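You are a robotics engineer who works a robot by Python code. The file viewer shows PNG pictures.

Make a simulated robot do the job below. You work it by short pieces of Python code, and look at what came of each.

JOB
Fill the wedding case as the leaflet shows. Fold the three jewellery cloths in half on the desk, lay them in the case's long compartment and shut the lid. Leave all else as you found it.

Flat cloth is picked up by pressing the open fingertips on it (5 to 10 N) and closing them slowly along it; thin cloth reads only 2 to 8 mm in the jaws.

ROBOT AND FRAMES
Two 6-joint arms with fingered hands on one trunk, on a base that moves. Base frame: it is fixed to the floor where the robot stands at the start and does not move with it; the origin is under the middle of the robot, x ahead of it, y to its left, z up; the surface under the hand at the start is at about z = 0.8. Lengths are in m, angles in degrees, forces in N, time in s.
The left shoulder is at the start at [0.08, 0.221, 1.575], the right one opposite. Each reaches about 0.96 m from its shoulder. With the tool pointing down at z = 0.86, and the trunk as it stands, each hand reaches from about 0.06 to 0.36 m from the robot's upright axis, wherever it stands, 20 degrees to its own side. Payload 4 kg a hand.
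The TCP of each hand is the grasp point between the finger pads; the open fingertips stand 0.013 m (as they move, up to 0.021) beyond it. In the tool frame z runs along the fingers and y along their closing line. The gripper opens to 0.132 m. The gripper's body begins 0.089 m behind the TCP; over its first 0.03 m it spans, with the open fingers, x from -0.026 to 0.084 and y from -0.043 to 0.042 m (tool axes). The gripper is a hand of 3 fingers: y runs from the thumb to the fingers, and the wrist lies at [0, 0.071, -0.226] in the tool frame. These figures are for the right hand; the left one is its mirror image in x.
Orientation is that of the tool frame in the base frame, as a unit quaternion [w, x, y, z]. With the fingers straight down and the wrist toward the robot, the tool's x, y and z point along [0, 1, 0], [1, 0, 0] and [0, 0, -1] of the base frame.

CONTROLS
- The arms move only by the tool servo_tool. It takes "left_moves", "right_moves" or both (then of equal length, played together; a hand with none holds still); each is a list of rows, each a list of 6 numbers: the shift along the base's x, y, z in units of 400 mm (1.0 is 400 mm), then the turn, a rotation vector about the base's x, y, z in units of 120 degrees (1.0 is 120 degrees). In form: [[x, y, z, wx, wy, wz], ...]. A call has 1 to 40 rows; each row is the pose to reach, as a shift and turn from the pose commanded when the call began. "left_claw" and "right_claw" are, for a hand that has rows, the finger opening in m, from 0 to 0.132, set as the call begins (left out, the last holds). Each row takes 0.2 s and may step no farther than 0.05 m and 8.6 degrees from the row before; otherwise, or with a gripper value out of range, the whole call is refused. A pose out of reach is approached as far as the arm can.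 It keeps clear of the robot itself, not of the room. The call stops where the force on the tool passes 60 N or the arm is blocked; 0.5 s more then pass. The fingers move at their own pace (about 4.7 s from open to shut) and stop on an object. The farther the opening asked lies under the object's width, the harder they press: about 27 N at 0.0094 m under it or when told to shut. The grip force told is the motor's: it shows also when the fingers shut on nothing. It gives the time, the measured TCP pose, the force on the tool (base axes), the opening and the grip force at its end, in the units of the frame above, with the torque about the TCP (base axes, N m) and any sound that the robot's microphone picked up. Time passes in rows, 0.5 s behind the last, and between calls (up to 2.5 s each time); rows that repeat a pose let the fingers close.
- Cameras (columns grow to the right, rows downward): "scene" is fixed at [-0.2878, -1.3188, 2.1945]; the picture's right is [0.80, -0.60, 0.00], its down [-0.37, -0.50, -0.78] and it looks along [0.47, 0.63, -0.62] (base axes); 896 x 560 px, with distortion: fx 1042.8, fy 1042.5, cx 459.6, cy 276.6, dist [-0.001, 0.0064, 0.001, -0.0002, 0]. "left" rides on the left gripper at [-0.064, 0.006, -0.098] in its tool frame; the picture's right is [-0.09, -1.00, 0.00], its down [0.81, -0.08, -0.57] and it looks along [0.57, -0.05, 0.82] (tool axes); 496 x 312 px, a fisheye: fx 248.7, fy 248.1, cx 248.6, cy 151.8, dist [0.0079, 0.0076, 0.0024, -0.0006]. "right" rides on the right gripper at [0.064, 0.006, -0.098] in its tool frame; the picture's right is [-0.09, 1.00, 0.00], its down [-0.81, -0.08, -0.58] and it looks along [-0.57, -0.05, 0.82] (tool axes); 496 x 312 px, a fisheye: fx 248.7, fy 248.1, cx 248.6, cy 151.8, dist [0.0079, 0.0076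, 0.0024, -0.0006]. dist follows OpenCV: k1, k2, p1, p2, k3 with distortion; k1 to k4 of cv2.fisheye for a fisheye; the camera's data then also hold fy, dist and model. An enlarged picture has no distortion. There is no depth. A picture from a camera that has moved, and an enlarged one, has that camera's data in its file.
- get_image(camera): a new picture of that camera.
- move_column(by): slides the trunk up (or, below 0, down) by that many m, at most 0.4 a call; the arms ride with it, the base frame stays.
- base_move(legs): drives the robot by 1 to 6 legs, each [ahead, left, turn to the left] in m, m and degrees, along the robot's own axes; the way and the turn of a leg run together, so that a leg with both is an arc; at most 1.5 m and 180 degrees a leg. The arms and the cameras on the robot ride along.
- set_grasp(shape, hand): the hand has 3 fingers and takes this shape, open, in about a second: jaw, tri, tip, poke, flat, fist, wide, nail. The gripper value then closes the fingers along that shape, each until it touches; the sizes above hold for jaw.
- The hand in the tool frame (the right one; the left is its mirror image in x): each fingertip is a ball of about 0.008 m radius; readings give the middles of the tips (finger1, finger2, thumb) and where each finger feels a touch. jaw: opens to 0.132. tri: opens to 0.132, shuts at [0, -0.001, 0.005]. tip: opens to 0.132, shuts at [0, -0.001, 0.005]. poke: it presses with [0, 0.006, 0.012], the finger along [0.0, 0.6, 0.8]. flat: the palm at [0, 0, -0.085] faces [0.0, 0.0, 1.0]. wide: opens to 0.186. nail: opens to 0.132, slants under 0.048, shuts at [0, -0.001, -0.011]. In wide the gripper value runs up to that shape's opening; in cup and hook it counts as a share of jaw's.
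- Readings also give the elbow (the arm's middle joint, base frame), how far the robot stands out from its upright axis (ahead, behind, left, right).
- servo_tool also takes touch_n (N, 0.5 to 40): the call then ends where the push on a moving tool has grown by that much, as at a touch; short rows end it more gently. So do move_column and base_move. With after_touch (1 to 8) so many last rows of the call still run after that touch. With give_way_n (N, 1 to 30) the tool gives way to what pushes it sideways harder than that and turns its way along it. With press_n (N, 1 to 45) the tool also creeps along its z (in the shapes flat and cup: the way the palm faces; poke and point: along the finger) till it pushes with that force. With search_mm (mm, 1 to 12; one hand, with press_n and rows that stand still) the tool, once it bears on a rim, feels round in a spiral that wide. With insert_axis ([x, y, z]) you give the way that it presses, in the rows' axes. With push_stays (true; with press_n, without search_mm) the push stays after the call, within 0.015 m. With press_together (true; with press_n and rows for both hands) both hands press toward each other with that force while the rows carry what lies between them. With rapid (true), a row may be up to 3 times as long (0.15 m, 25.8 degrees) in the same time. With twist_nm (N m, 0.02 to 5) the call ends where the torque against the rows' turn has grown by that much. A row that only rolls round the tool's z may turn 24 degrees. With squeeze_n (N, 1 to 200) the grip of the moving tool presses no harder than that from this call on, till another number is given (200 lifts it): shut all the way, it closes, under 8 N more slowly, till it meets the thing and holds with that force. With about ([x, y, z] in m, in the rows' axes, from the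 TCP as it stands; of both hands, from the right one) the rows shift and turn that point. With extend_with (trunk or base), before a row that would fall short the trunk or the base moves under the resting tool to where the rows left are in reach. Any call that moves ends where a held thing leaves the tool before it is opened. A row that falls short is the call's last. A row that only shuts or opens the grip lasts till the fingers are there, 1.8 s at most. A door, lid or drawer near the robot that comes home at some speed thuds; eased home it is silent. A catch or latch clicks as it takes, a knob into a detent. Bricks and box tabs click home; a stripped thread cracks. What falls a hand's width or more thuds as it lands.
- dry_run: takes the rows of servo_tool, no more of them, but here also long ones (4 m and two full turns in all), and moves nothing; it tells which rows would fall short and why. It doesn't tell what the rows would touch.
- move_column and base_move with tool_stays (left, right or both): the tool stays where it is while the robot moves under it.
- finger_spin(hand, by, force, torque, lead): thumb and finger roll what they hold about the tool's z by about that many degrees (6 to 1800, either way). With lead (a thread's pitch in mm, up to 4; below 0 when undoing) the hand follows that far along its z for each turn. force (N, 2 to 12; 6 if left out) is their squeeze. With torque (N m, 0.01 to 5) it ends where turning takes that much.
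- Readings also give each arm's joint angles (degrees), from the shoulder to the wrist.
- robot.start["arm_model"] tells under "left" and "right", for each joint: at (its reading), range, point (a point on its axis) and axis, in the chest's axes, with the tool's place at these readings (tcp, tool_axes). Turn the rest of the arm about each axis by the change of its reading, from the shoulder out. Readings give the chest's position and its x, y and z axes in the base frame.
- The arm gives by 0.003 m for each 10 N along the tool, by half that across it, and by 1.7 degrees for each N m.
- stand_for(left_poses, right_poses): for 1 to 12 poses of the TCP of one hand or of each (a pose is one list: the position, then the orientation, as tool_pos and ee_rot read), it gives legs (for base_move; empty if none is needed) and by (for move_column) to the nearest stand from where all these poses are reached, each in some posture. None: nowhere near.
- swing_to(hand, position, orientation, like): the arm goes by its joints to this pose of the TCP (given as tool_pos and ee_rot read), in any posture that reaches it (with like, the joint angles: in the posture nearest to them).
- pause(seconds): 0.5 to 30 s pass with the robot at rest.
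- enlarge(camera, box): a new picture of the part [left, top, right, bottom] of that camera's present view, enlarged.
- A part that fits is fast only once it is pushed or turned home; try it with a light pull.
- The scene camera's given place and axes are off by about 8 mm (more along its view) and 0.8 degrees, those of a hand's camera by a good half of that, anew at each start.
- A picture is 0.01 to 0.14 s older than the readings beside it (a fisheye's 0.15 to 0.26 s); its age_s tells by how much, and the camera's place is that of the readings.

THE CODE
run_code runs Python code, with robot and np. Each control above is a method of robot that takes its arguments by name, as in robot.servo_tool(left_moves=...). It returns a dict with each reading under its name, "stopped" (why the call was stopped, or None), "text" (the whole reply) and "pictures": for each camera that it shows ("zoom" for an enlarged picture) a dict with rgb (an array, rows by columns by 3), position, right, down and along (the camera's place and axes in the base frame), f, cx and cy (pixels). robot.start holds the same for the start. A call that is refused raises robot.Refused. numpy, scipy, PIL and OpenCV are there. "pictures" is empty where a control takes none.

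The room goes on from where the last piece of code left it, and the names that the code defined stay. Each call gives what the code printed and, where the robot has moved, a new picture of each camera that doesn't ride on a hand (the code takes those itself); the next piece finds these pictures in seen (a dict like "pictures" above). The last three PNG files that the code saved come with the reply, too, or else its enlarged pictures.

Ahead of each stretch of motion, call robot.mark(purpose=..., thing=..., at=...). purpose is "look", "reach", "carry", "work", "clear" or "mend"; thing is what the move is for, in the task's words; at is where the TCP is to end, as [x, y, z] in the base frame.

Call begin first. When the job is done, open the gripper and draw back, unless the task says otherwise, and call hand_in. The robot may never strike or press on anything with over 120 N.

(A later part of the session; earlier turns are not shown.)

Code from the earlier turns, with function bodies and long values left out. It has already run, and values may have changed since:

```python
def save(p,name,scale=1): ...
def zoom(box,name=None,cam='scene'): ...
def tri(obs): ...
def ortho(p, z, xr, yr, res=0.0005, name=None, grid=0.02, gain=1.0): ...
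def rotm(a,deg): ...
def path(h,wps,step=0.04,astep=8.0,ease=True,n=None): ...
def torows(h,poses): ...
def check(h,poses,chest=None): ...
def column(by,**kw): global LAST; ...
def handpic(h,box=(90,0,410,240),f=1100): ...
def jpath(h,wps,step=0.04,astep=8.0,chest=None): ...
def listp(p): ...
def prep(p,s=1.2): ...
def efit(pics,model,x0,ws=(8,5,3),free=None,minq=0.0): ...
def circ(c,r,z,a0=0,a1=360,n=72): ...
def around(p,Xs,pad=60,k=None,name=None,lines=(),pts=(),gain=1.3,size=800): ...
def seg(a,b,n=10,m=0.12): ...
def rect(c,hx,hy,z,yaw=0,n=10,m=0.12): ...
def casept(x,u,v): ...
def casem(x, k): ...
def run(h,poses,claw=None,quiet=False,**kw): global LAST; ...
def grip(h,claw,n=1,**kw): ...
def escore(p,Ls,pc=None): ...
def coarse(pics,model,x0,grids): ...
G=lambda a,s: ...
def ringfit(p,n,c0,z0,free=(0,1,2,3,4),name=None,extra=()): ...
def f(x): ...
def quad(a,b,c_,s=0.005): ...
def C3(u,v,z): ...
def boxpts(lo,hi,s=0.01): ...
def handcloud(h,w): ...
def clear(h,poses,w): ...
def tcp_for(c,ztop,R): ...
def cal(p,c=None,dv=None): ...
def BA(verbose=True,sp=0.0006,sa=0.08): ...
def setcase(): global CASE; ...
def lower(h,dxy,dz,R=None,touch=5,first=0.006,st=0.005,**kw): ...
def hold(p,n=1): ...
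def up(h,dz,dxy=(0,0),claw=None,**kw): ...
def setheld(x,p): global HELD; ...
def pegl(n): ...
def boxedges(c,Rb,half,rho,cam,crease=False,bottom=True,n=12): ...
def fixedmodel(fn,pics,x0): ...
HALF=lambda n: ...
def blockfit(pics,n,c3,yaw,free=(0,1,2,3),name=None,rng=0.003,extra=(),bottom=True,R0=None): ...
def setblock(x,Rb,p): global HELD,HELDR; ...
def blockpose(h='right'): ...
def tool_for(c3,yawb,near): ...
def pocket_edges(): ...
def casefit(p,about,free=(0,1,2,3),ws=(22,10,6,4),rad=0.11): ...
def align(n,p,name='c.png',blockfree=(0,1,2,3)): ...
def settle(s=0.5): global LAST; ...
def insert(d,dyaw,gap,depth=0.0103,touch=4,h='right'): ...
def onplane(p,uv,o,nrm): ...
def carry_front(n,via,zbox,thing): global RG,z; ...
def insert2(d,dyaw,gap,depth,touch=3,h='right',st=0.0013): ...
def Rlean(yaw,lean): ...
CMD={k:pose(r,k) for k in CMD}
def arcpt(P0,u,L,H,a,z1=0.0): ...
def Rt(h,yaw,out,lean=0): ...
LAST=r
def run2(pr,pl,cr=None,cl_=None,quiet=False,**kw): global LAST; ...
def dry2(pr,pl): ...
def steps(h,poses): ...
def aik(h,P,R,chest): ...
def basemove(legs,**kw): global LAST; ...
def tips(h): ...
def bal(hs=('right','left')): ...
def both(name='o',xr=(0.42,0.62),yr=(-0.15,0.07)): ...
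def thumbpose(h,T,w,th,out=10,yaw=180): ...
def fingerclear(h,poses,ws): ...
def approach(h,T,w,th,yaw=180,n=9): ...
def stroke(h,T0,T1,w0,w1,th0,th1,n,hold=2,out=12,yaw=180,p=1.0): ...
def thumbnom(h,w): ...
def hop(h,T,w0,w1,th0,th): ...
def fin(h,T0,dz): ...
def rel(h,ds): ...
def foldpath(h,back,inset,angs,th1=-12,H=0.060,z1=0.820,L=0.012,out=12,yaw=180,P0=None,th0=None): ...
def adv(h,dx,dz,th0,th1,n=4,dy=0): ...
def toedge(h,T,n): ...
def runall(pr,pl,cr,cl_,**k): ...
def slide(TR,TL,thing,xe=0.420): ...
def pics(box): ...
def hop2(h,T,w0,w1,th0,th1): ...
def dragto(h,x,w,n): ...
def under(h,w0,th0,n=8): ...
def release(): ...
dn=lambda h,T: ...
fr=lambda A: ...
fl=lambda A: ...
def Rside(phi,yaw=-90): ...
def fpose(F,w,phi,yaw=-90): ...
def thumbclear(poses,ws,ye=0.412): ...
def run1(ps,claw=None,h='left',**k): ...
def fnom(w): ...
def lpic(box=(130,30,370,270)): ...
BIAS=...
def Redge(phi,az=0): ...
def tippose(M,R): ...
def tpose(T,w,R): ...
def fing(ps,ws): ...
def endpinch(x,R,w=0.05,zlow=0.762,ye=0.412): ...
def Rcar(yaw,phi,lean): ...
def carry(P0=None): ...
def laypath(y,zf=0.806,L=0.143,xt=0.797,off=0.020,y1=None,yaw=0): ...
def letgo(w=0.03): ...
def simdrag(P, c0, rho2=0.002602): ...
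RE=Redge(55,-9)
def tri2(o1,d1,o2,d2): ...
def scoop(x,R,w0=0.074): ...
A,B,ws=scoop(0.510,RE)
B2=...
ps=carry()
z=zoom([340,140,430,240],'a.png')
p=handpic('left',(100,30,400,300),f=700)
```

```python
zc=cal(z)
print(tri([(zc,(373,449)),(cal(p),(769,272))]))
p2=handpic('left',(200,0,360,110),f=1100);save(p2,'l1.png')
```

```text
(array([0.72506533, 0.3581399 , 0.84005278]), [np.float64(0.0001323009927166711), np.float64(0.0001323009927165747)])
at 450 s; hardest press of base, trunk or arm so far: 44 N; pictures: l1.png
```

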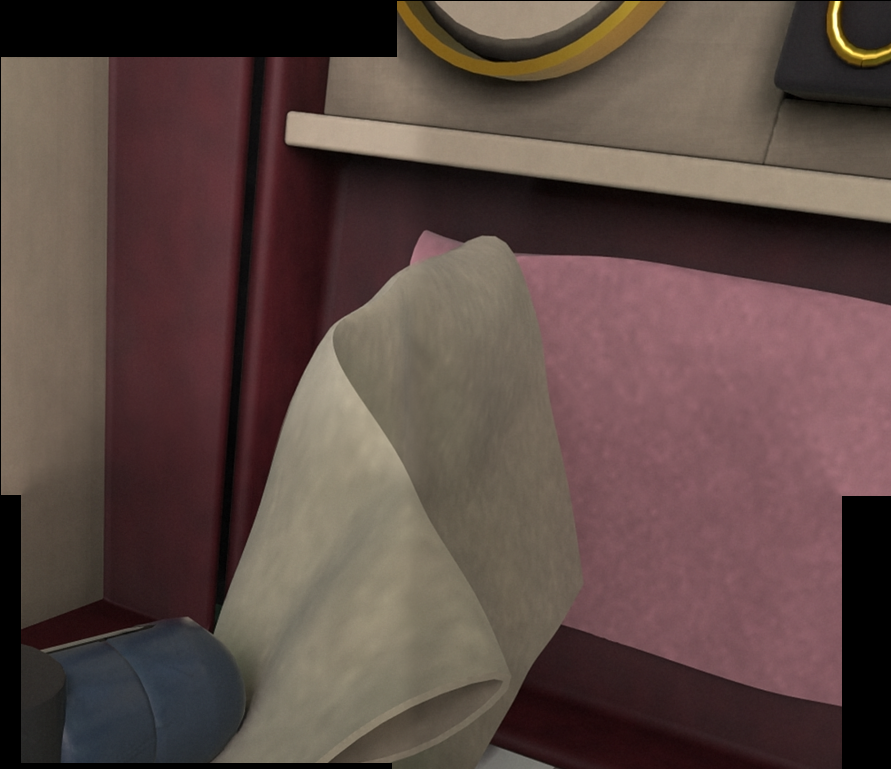

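```python
print(tri([(zc,(524,470)),(cal(p2),(492,238))]))
print(tri([(zc,(373,449)),(cal(p2),(582,585))]))
print(tri([(zc,(455,260)),(cal(p2),(337,325))]))
print(tri([(zc,(334,203)),(cal(p2),(507,681))]))
```

```text
(array([0.75626023, 0.2975369 , 0.85010226]), [np.float64(0.0014760120951787992), np.float64(0.0014760120951791144)])
(array([0.72545347, 0.35958332, 0.83901688]), [np.float64(0.0005483576872876309), np.float64(0.0005483576872877568)])
(array([0.72947288, 0.29984839, 0.95782109]), [np.float64(0.0020330711913867185), np.float64(0.0020330711913868434)])
(array([0.69031496, 0.31902155, 0.98994215]), [np.float64(0.00025282005504963467), np.float64(0.0002528200550495451)])
at 450 s; hardest press of base, trunk or arm so far: 44 N; pictures: none, as the robot has not moved
```

```python
def laypath2(yt,y1,zf,L,xt,offv,az0):
    o_=rotm([0,0,1],az0)[:2,:2]@np.array(offv);off=o_[0];y=yt-o_[1]
    K=[(xt-off-0.006,L+0.020,33),(xt-off,L+0.003,33),(xt-off-0.009,L-0.004,33),(xt-0.040,L-0.011,33),(xt-0.063,0.118/0.143*L,32),(xt-0.085,0.100/0.143*L,31),(xt-0.103,0.080/0.143*L,29),(xt-L+0.026,0.060,27),(xt-L+0.015,0.044,26),(xt-L+0.009,0.033,25)]
    f=[0,0,0.03,0.12,0.35,0.58,0.78,0.92,1,1]
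    o=[(np.array([x,y+(y1-y)*fi,max(zf+h+0.003,0.844)]),rotm([0,0,1],az0*(1-fi))@Rcar(0,0,le)) for (x,h,le),fi in zip(K,f)]
    P=CMD['left'][0];pre=[(P+(o[0][0]-P)*t,rotm([0,0,1],az0*t)@Rcar(0,0,33)) for t in (0.2,0.5,0.8)]
    return pre+o
ps=laypath2(0.346,0.344,0.812,0.150,0.801,(0.026,-0.015),-20)
check('left',ps);print(steps('left',ps),np.round([p[0] for p in ps],3));clear('left',ps,0.0)
```

```text
rows 13 min margin 5.6 at 0 [  -2.   14.    0.   88.   -0. -109.   -2.] end [ -4.  10.   0.  70.   1. -95.   3.] max dq 8.0
(np.float64(0.032), np.float64(6.0)) [[0.727 0.348 0.993]
 [0.745 0.356 0.99 ]
 [0.764 0.364 0.987]
 [0.776 0.369 0.985]
 [0.782 0.369 0.968]
 [0.773 0.368 0.961]
 [0.761 0.366 0.954]
 [0.738 0.36  0.939]
 [0.716 0.354 0.92 ]
 [0.698 0.349 0.899]
 [0.677 0.346 0.875]
 [0.666 0.344 0.859]
 [0.66  0.344 0.848]]
clearance mm {}
at 450 s; hardest press of base, trunk or arm so far: 44 N; pictures: none, as the robot has not moved
```

```python
r=run1(ps[:8])
z=zoom([340,150,430,245],'a.png');z['cam']='scene'
p=handpic('left',(170,0,410,200),f=800);save(p,'l1.png')
ortho(cal(p),0.814,(0.68,0.83),(0.27,0.42),res=0.0002,name='b.png',grid=0.01)
```

```text
None grip 7.5 open 0.0 t 455.2 []
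at 461 s; hardest press of base, trunk or arm so far: 44 N; pictures: scene, a.png, l1.png, b.png
```

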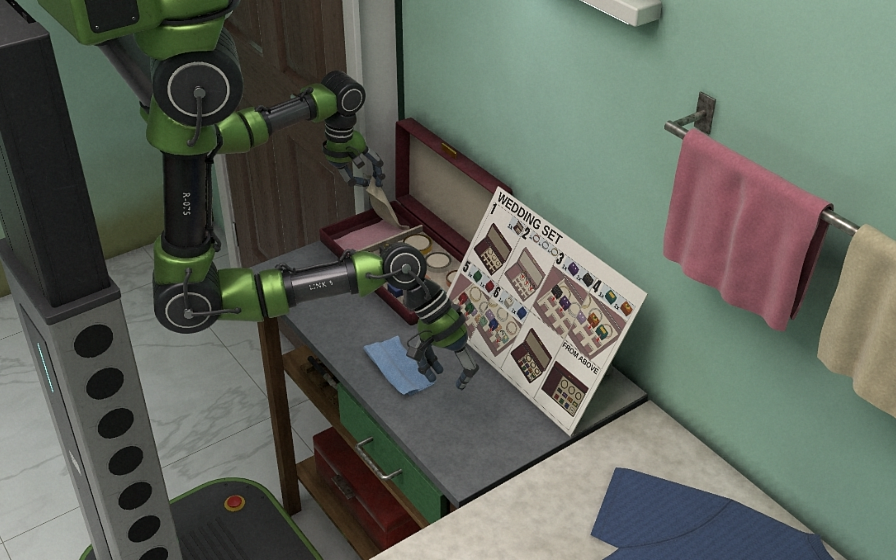

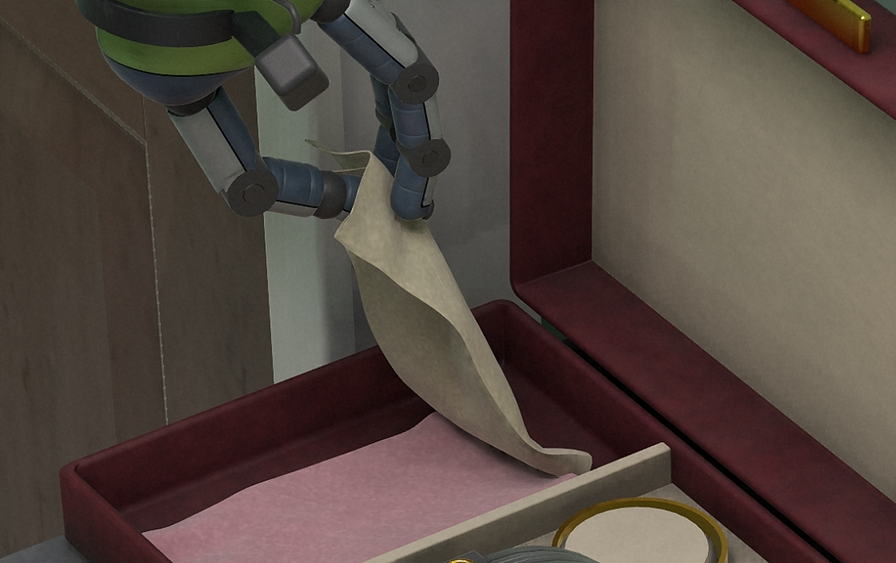

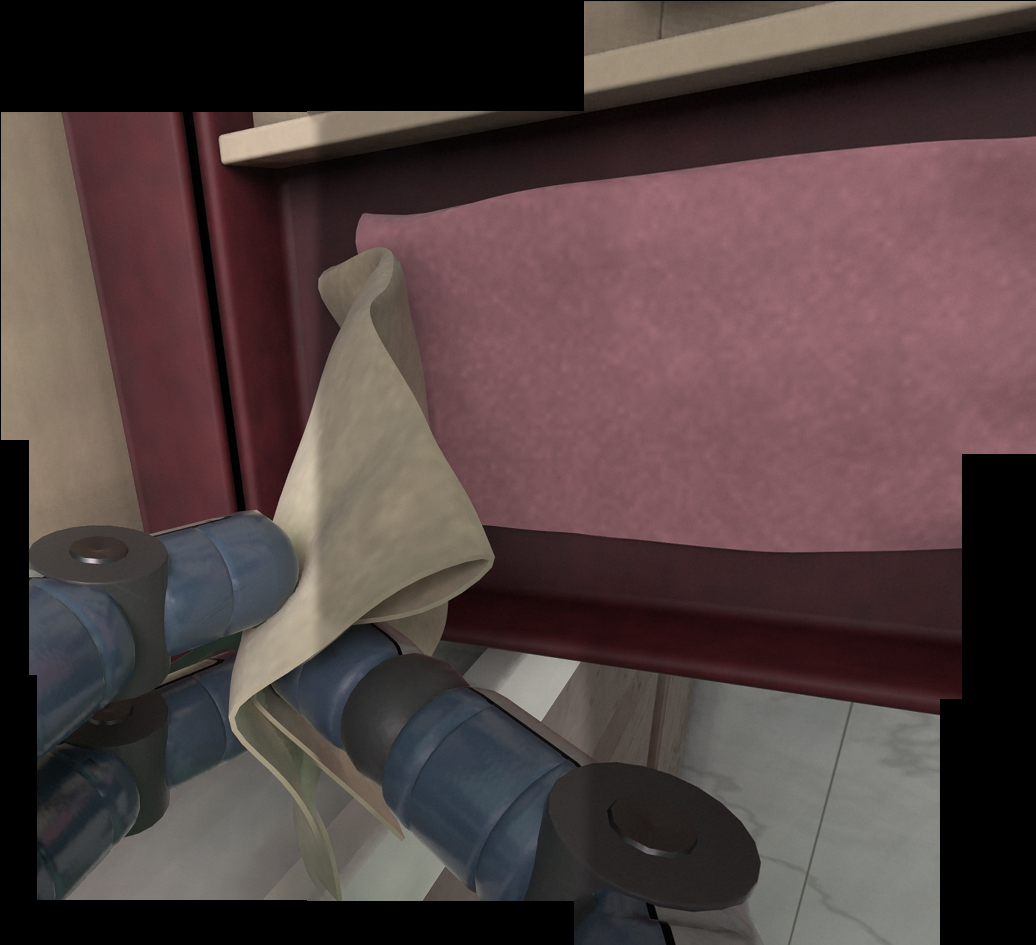

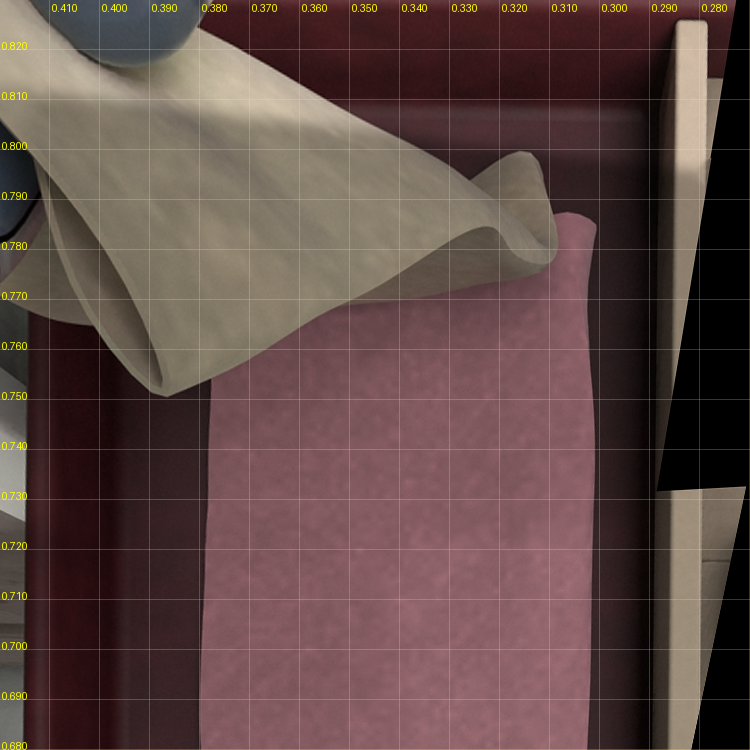

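```python
r=run1(ps[8:])
bal(('left',))
z=zoom([310,170,430,260],'a.png');z['cam']='scene'
p=handpic('left',(60,0,410,240),f=600);save(p,'l1.png')
ortho(cal(z),0.816,(0.60,0.83),(0.27,0.42),res=0.0003,name='b.png',grid=0.01)
```

```text
None grip 6.6 open 0.0 t 466.5 []
left F [ 0.1 -0.1 -1.3] cop rel TCP mm [151. -91.] tips rel [[7.1, -12.0, 44.5], [8.6, 12.4, 43.9], [-3.8, -0.2, 39.3]] open 0.0
[]
at 476 s; hardest press of base, trunk or arm so far: 44 N; pictures: scene, a.png, l1.png, b.png
```

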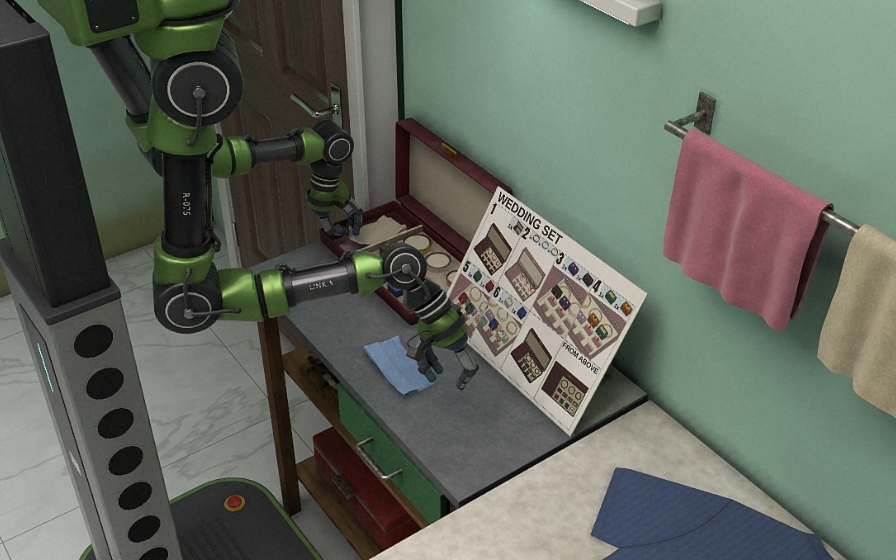

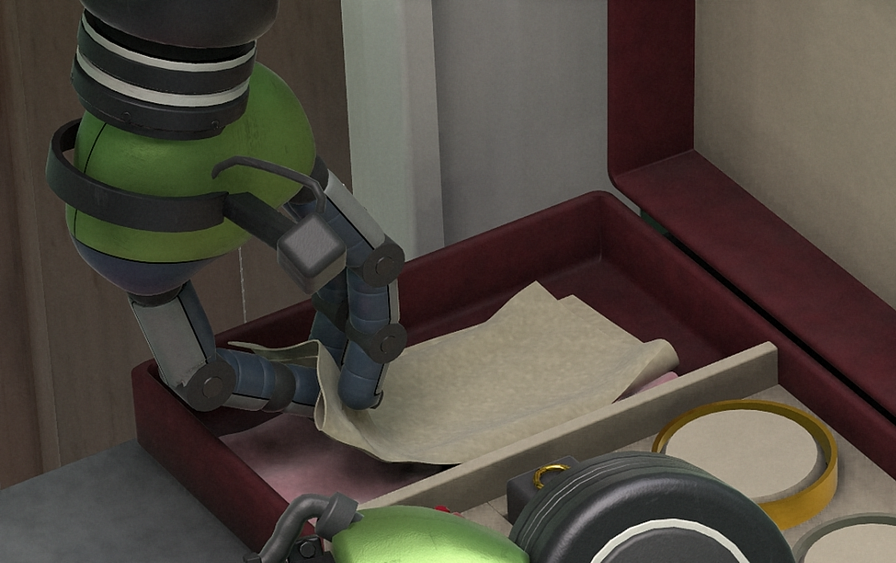

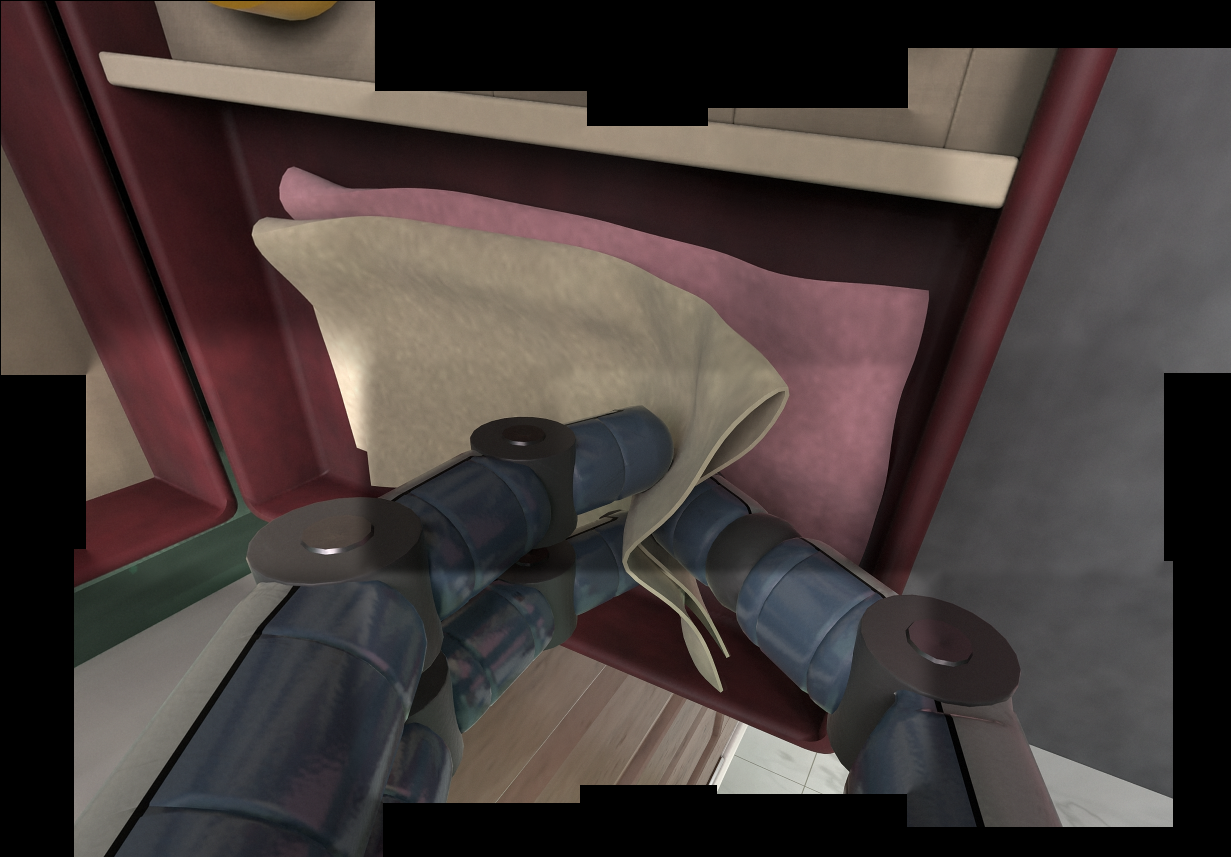

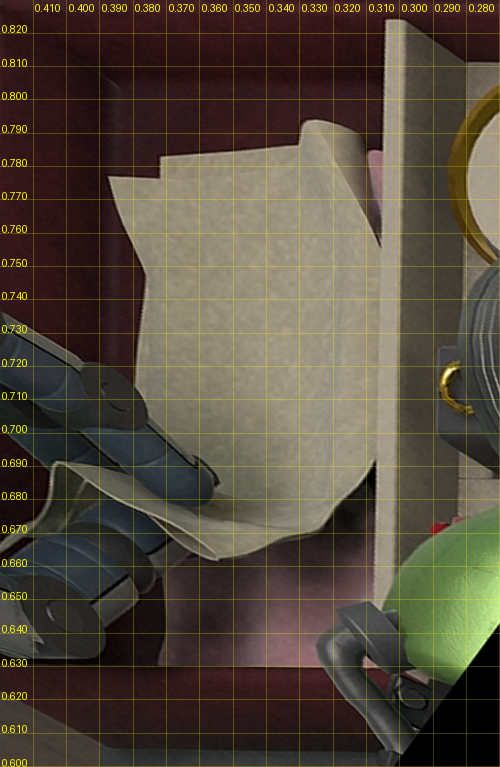

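```python
robot.mark(purpose='clear',thing='folded beige cloth',at=[0.615,0.344,0.913])
ps=letgo();m=check('left',ps);print(steps('left',ps));assert m>1
r=run1(ps,0.03)
z=zoom([310,170,430,260],'a.png');z['cam']='scene'
p=handpic('left',(60,0,410,240),f=600);save(p,'l1.png')
ortho(cal(p),0.816,(0.60,0.83),(0.27,0.42),res=0.0003,name='b.png',grid=0.01)
```

```text
rows 10 min margin 6.4 at 9 [  -4.    2.    0.   92.    1. -109.    4.] end [  -4.    2.    0.   92.    1. -109.    4.] max dq 5.0
(np.float64(0.0197), np.float64(0.0))
None grip 0.0 open 0.0292 t 479.6 []
at 480 s; hardest press of base, trunk or arm so far: 44 N; pictures: scene, a.png, l1.png, b.png
```

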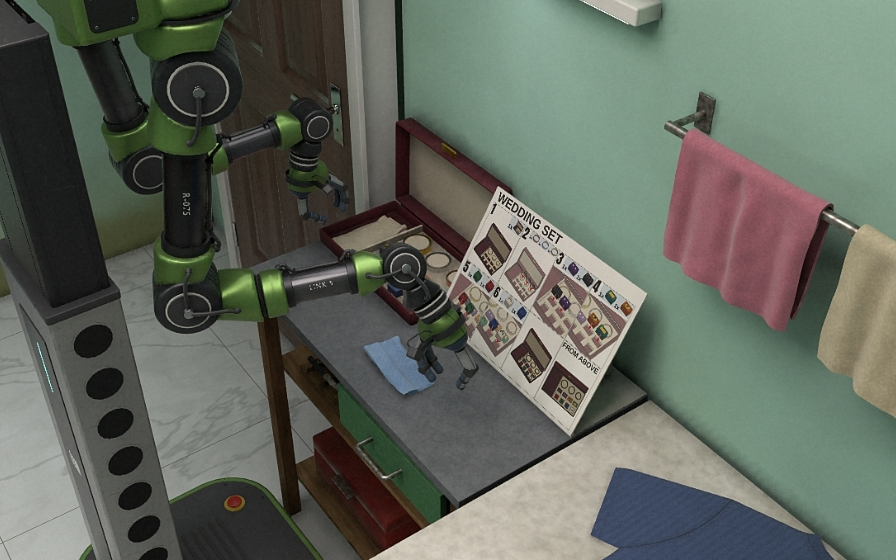

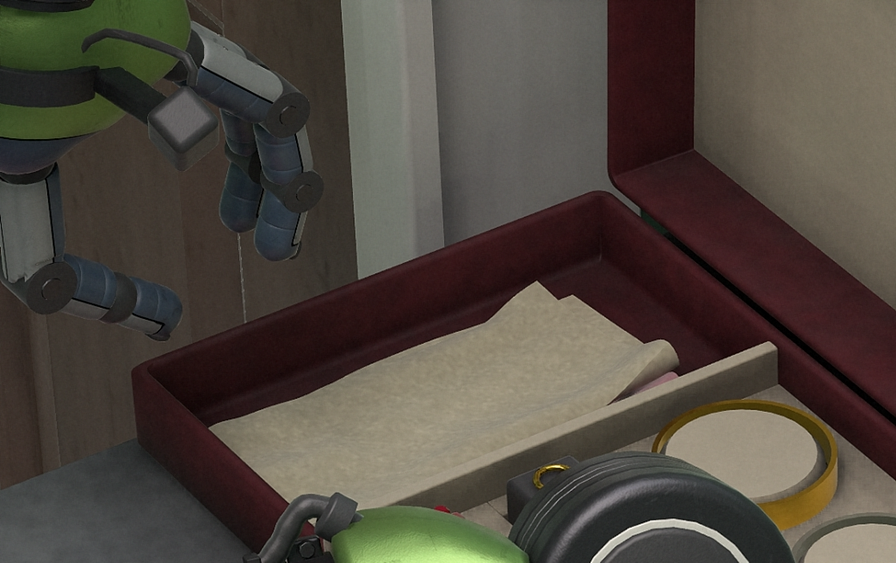

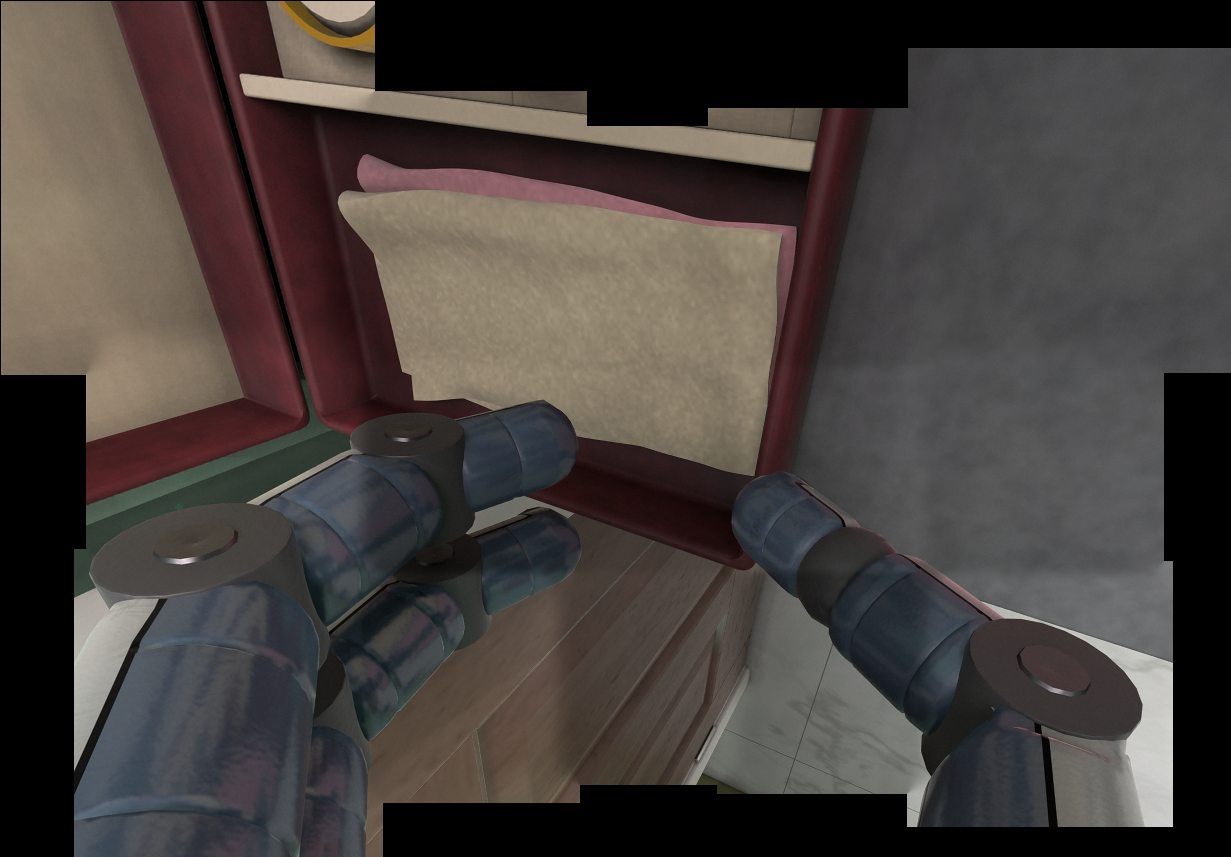

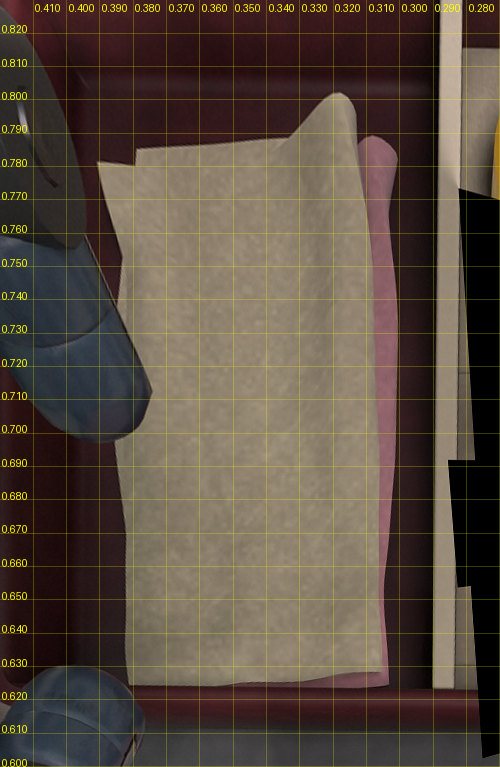

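```python
robot.mark(purpose='reach',thing='folded blue cloth',at=[0.501,0.014,0.818])
ps=path('left',[((0.55,0.22,0.895),Rlean(0,22)),((0.51,0.09,0.87),Rlean(2,14)),((0.501,0.016,0.842),Rlean(3,9))],step=0.04)
m=check('left',ps);print(steps('left',ps))
d=robot.dry_run(left_moves=torows('left',ps));print(d['text'][:400])
assert m>1 and 'short' not in d['text'].split('\n')[0].replace('none fall short','').replace('no row','')  or True
```

```text
rows 10 min margin 6.2 at 0 [  -7.    0.    0.   93.    2. -109.    7.] end [-46.  21.   0.  54.  23. -96.  46.] max dq 9.0
(np.float64(0.0412), np.float64(2.55))
every row is in reach
left fingertips at the last pose, as now bent (base frame): [[0.525, 0.005, 0.841], [0.524, 0.029, 0.84], [0.478, 0.014, 0.834]]
at 480 s; hardest press of base, trunk or arm so far: 44 N; pictures: scene
```

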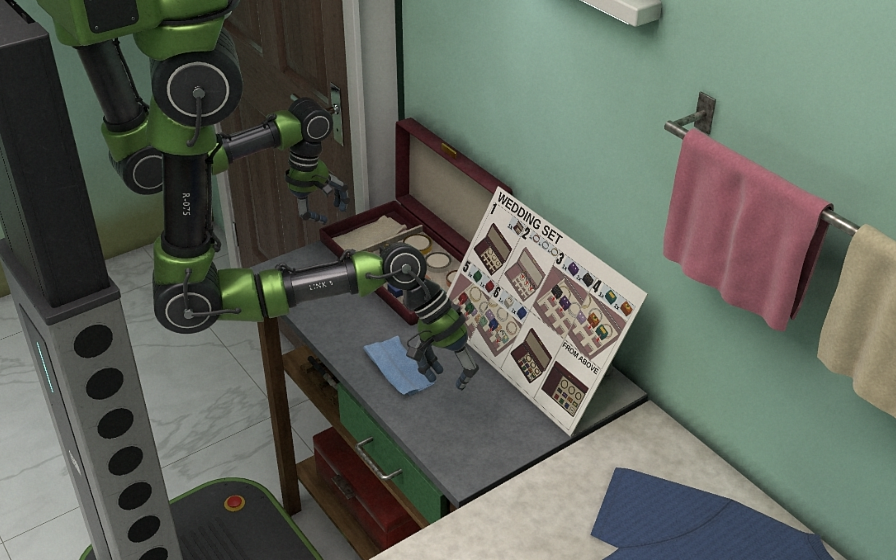

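```python
r=run1(ps,0.036)
p=handpic('left',(100,0,400,240),f=700);save(p,'l1.png')
ortho(cal(p),0.806,(0.46,0.60),(-0.07,0.08),res=0.0002,name='b.png',grid=0.01)
z=zoom([340,310,455,410],'a.png');z['cam']='scene'
print(tips('left'))
```

```text
None grip 0.0 open 0.0347 t 482.2 []
[[0.52788293 0.00524668 0.84043394]
 [0.5267095  0.02861824 0.84048906]
 [0.47475593 0.01346242 0.83343654]]
at 482 s; hardest press of base, trunk or arm so far: 44 N; pictures: scene, l1.png, b.png, a.png
```

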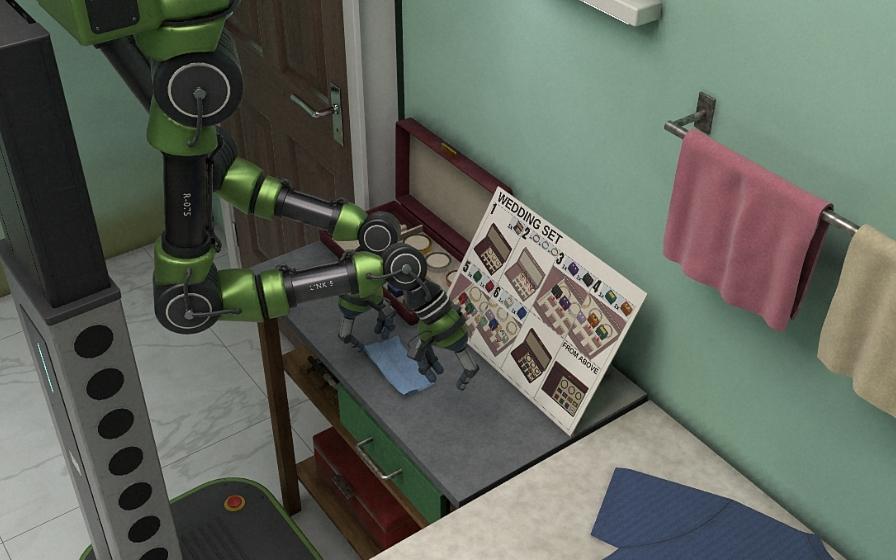

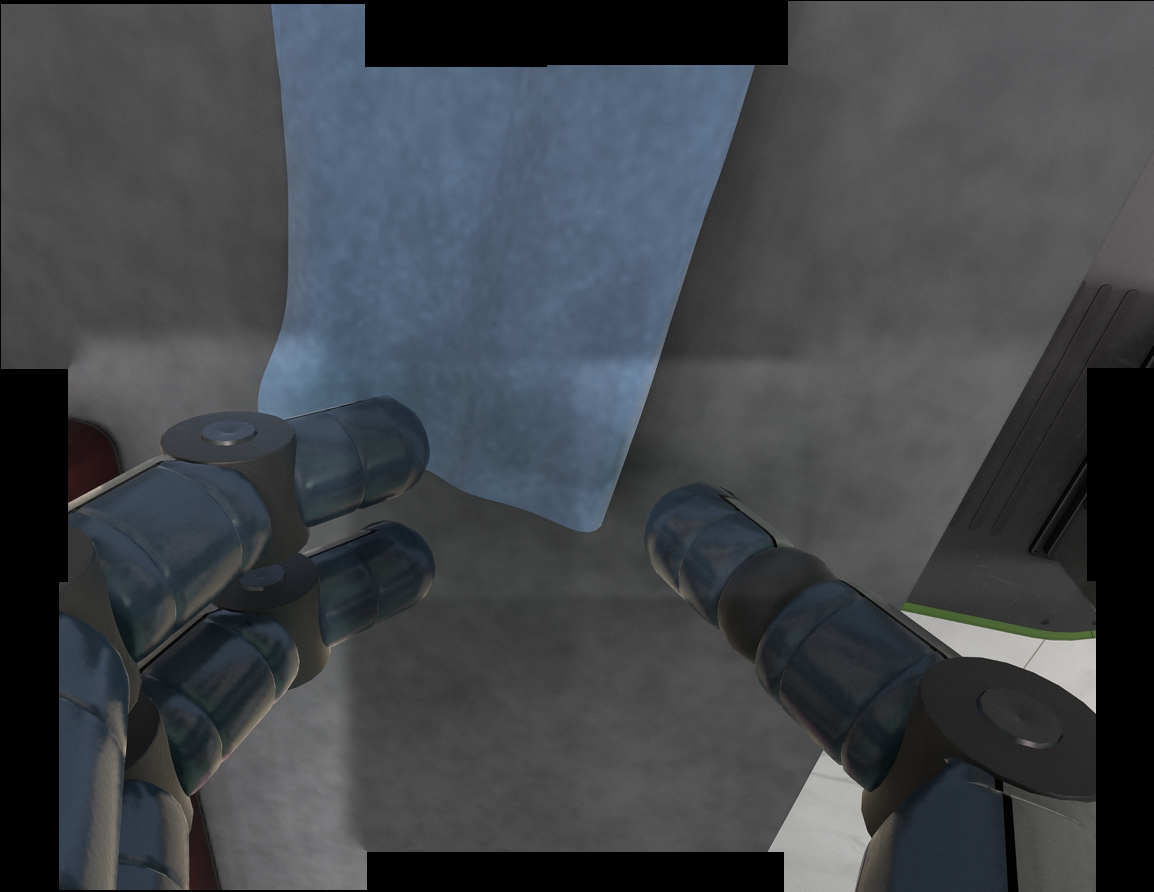

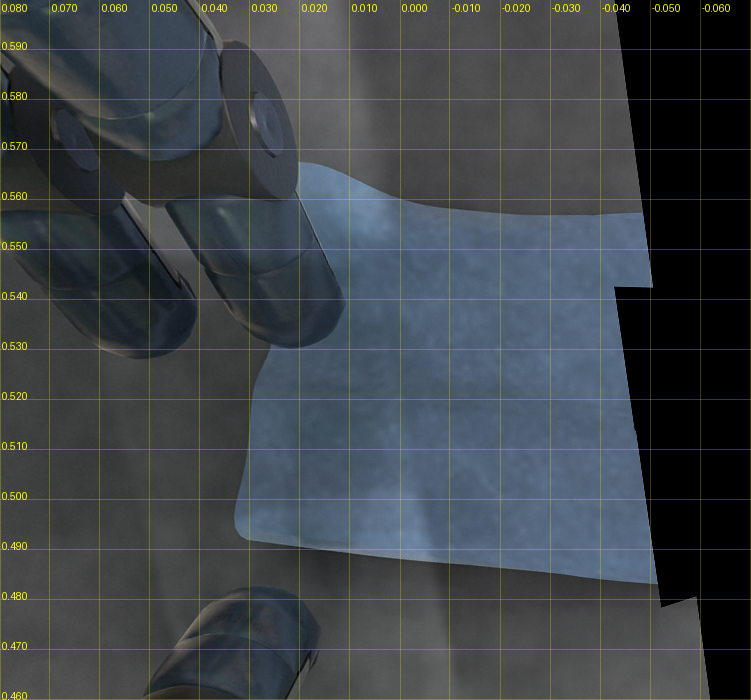

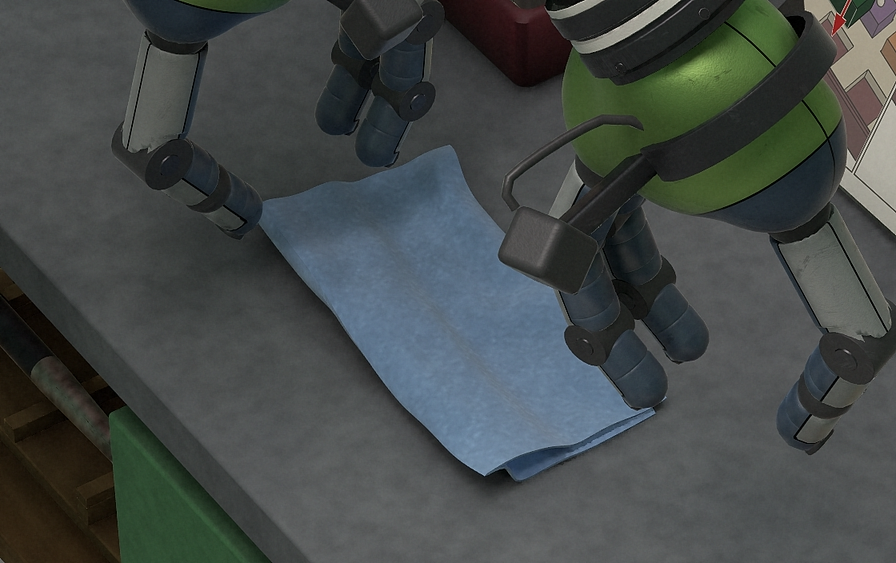

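```python
zc=cal(z)
print(tri([(zc,(263,202)),(cal(p),(590,530))]))
z2=zoom([355,335,405,375],'a.png');z2['cam']='scene'
z3=zoom([385,370,440,405],'c.png');z3['cam']='scene'
pr=handpic('right',(60,0,440,312),f=500);save(pr,'r1.png')
```

```text
(array([0.4932255 , 0.02679699, 0.81736849]), [np.float64(0.0012540876161494603), np.float64(0.0012540876161495809)])
at 482 s; hardest press of base, trunk or arm so far: 44 N; pictures: a.png, c.png, r1.png
```

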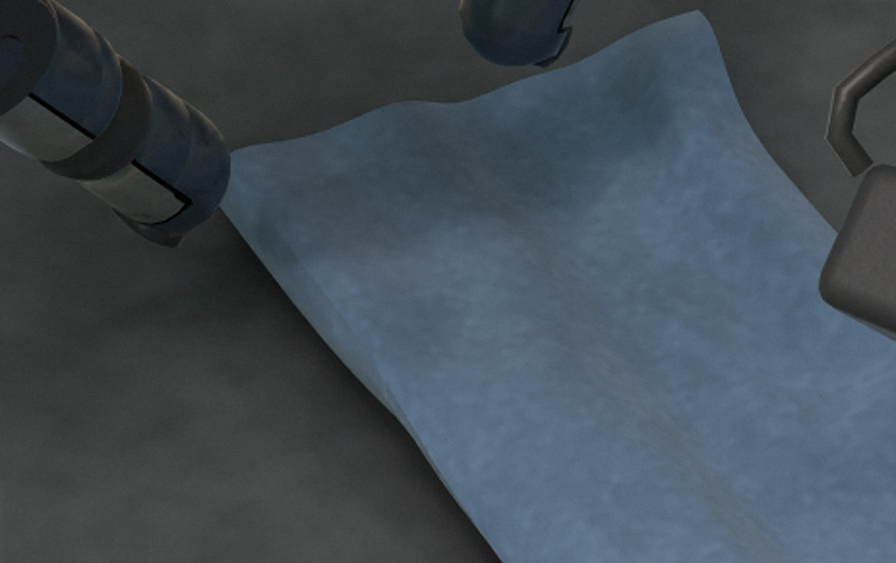

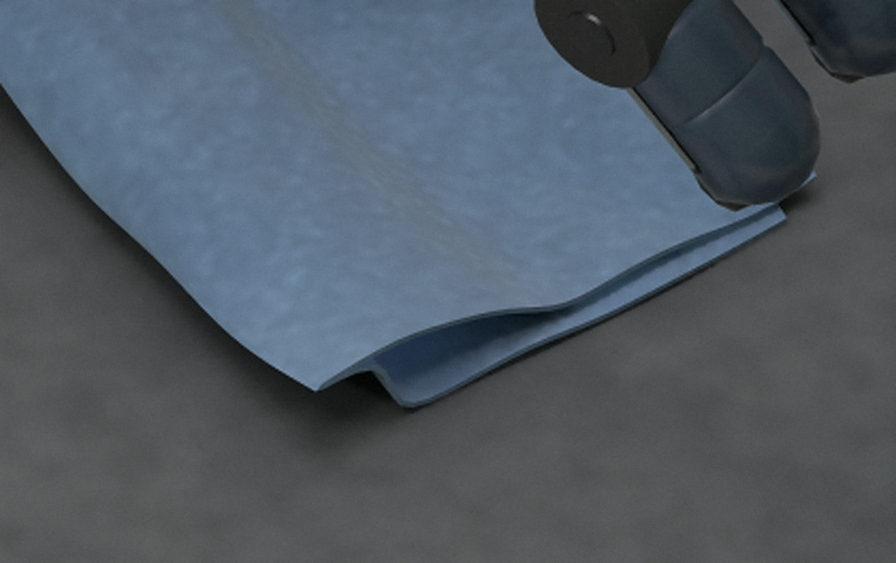

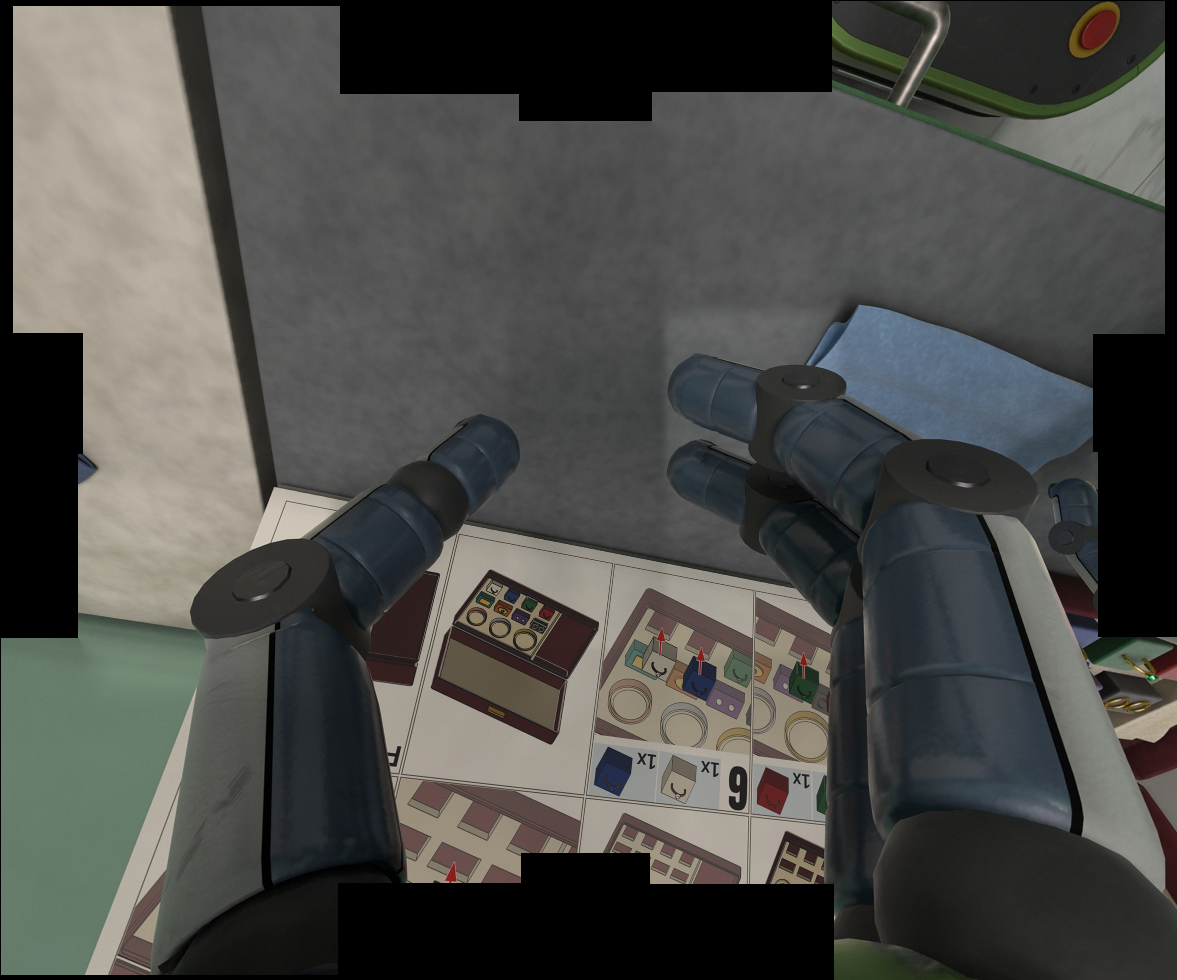

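```python
RP=Rlean(-2,7)
P1=np.array([0.4985,0.010,0.8182])
robot.mark(purpose='reach',thing='folded blue cloth',at=list(P1))
ps=path('left',[(P1+[0,0.001,0.008],Rlean(-1,7.5)),(P1,RP)],n=4)
m=check('left',ps);print(steps('left',ps))
assert m>1
r=run1(ps,0.036)
BIAS['left']=(np.array(LAST['left_contact_force']),np.array(LAST['left_torque']));print(BIAS['left'],np.round(tips('left'),4))
ps=[(P1+[0,0,-0.0024*min(1,(i+1)/7)],RP) for i in range(9)]
r=run1(ps,0.0,squeeze_n=8)
bal(('left',))
lpic()
z=zoom([340,310,455,410],'a.png');z['cam']='scene'
```

```text
rows 4 min margin 17.9 at 3 [-46.  27.   0.  40.  22. -92.  40.] end [-46.  27.   0.  40.  22. -92.  40.] max dq 4.0
(np.float64(0.008), np.float64(2.19))
None grip 0.1 open 0.0347 t 483.4 []
(array([-0.2, -0.4, -0.1]), array([ 0.04, -0.02, -0.01])) [[ 0.5248 -0.0025  0.8164]
 [ 0.5259  0.0209  0.8165]
 [ 0.4725  0.0108  0.8114]]
None grip 8.0 open 0.0 t 485.7 []
left F [-0.1  0.6  2. ] cop rel TCP mm [ 1. -5.] tips rel [[6.7, -12.0, 10.6], [5.3, 11.5, 11.1], [-4.3, -0.2, 10.2]] open 0.0
[]
at 486 s; hardest press of base, trunk or arm so far: 44 N; pictures: scene, l1.png, a.png
```

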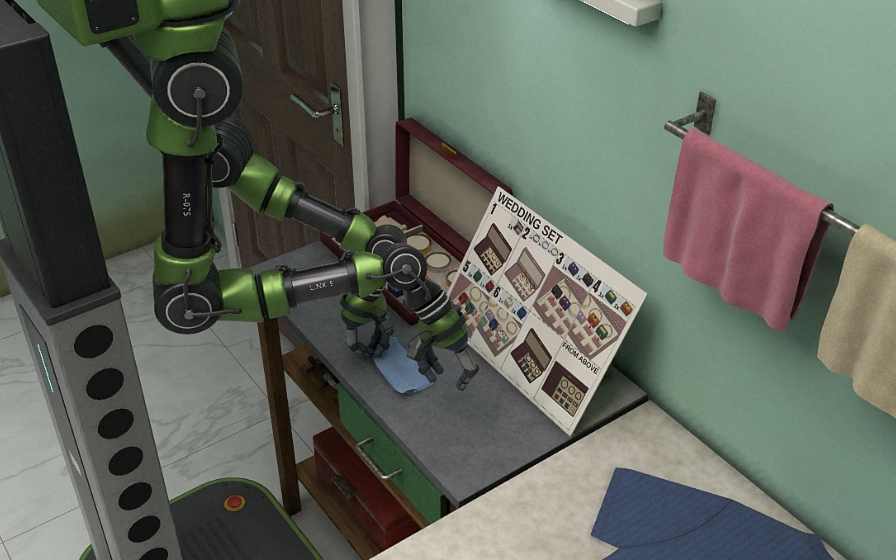

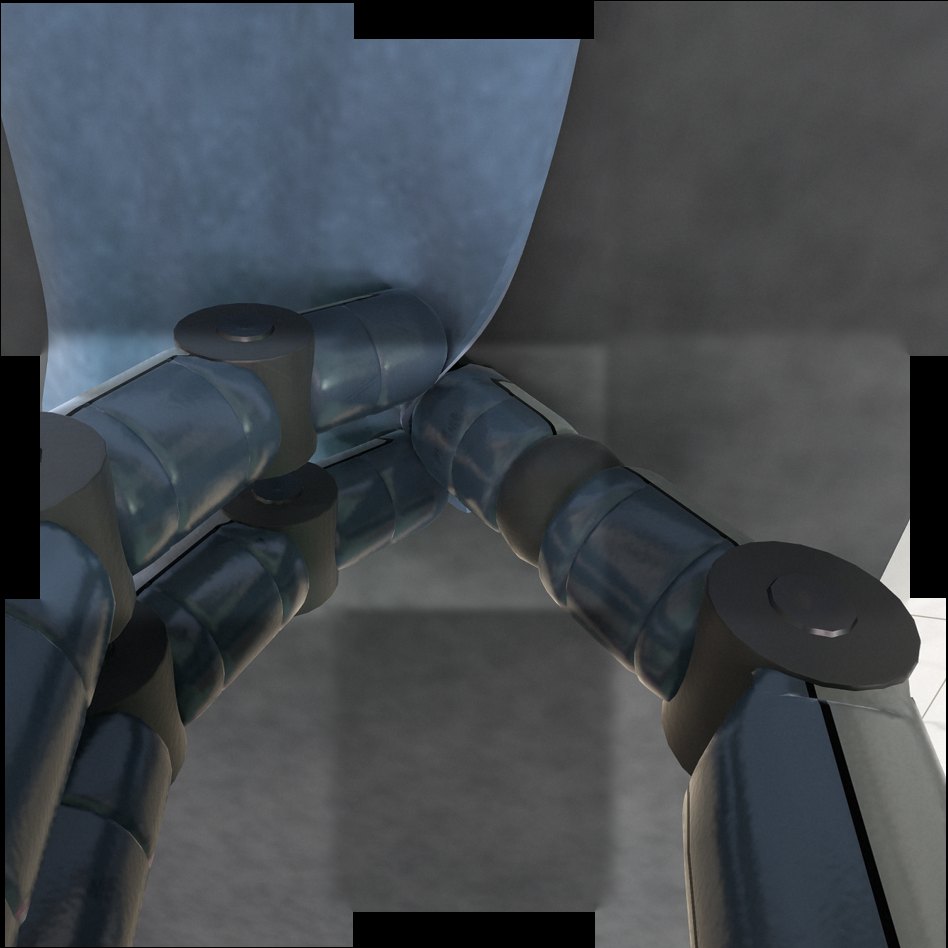

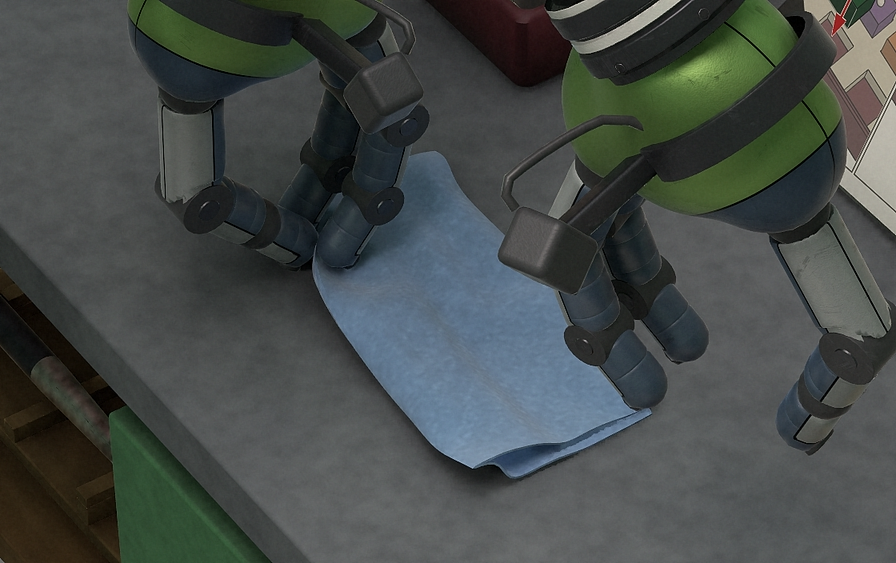

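```python
robot.mark(purpose='carry',thing='folded blue cloth',at=[0.484,0.423,0.82])
P=CMD['left'][0];zz=P[2]+0.005;RP0=Rlean(0,7)
full=path('left',[((P[0],P[1]+0.006,zz),RP),((0.509,0.12,zz),RP0),((0.517,0.26,zz),RP0),((0.506,0.355,zz),RP0),((0.483,0.423,zz-0.002),RP0)],step=0.015)
m=check('left',full);print(steps('left',full),np.round([p[0] for p in full],3)[::3])
assert m>1
r=run1(full[:7])
lpic()
z=zoom([300,280,440,400],'a.png');z['cam']='scene'
```

```text
rows 29 min margin 4.1 at 24 [   1.   -2.    0.   80.   -1. -111.   -1.] end [   9.   -4.    0.   82.   -5. -110.  -10.] max dq 4.0
(np.float64(0.0159), np.float64(0.29)) [[0.499 0.017 0.821]
 [0.502 0.06  0.821]
 [0.508 0.107 0.821]
 [0.511 0.152 0.821]
 [0.515 0.197 0.821]
 [0.517 0.243 0.821]
 [0.516 0.288 0.821]
 [0.51  0.333 0.821]
 [0.501 0.377 0.821]
 [0.486 0.417 0.819]]
None grip 8.1 open 0.0 t 487.6 []
at 488 s; hardest press of base, trunk or arm so far: 44 N; pictures: scene, l1.png, a.png
```

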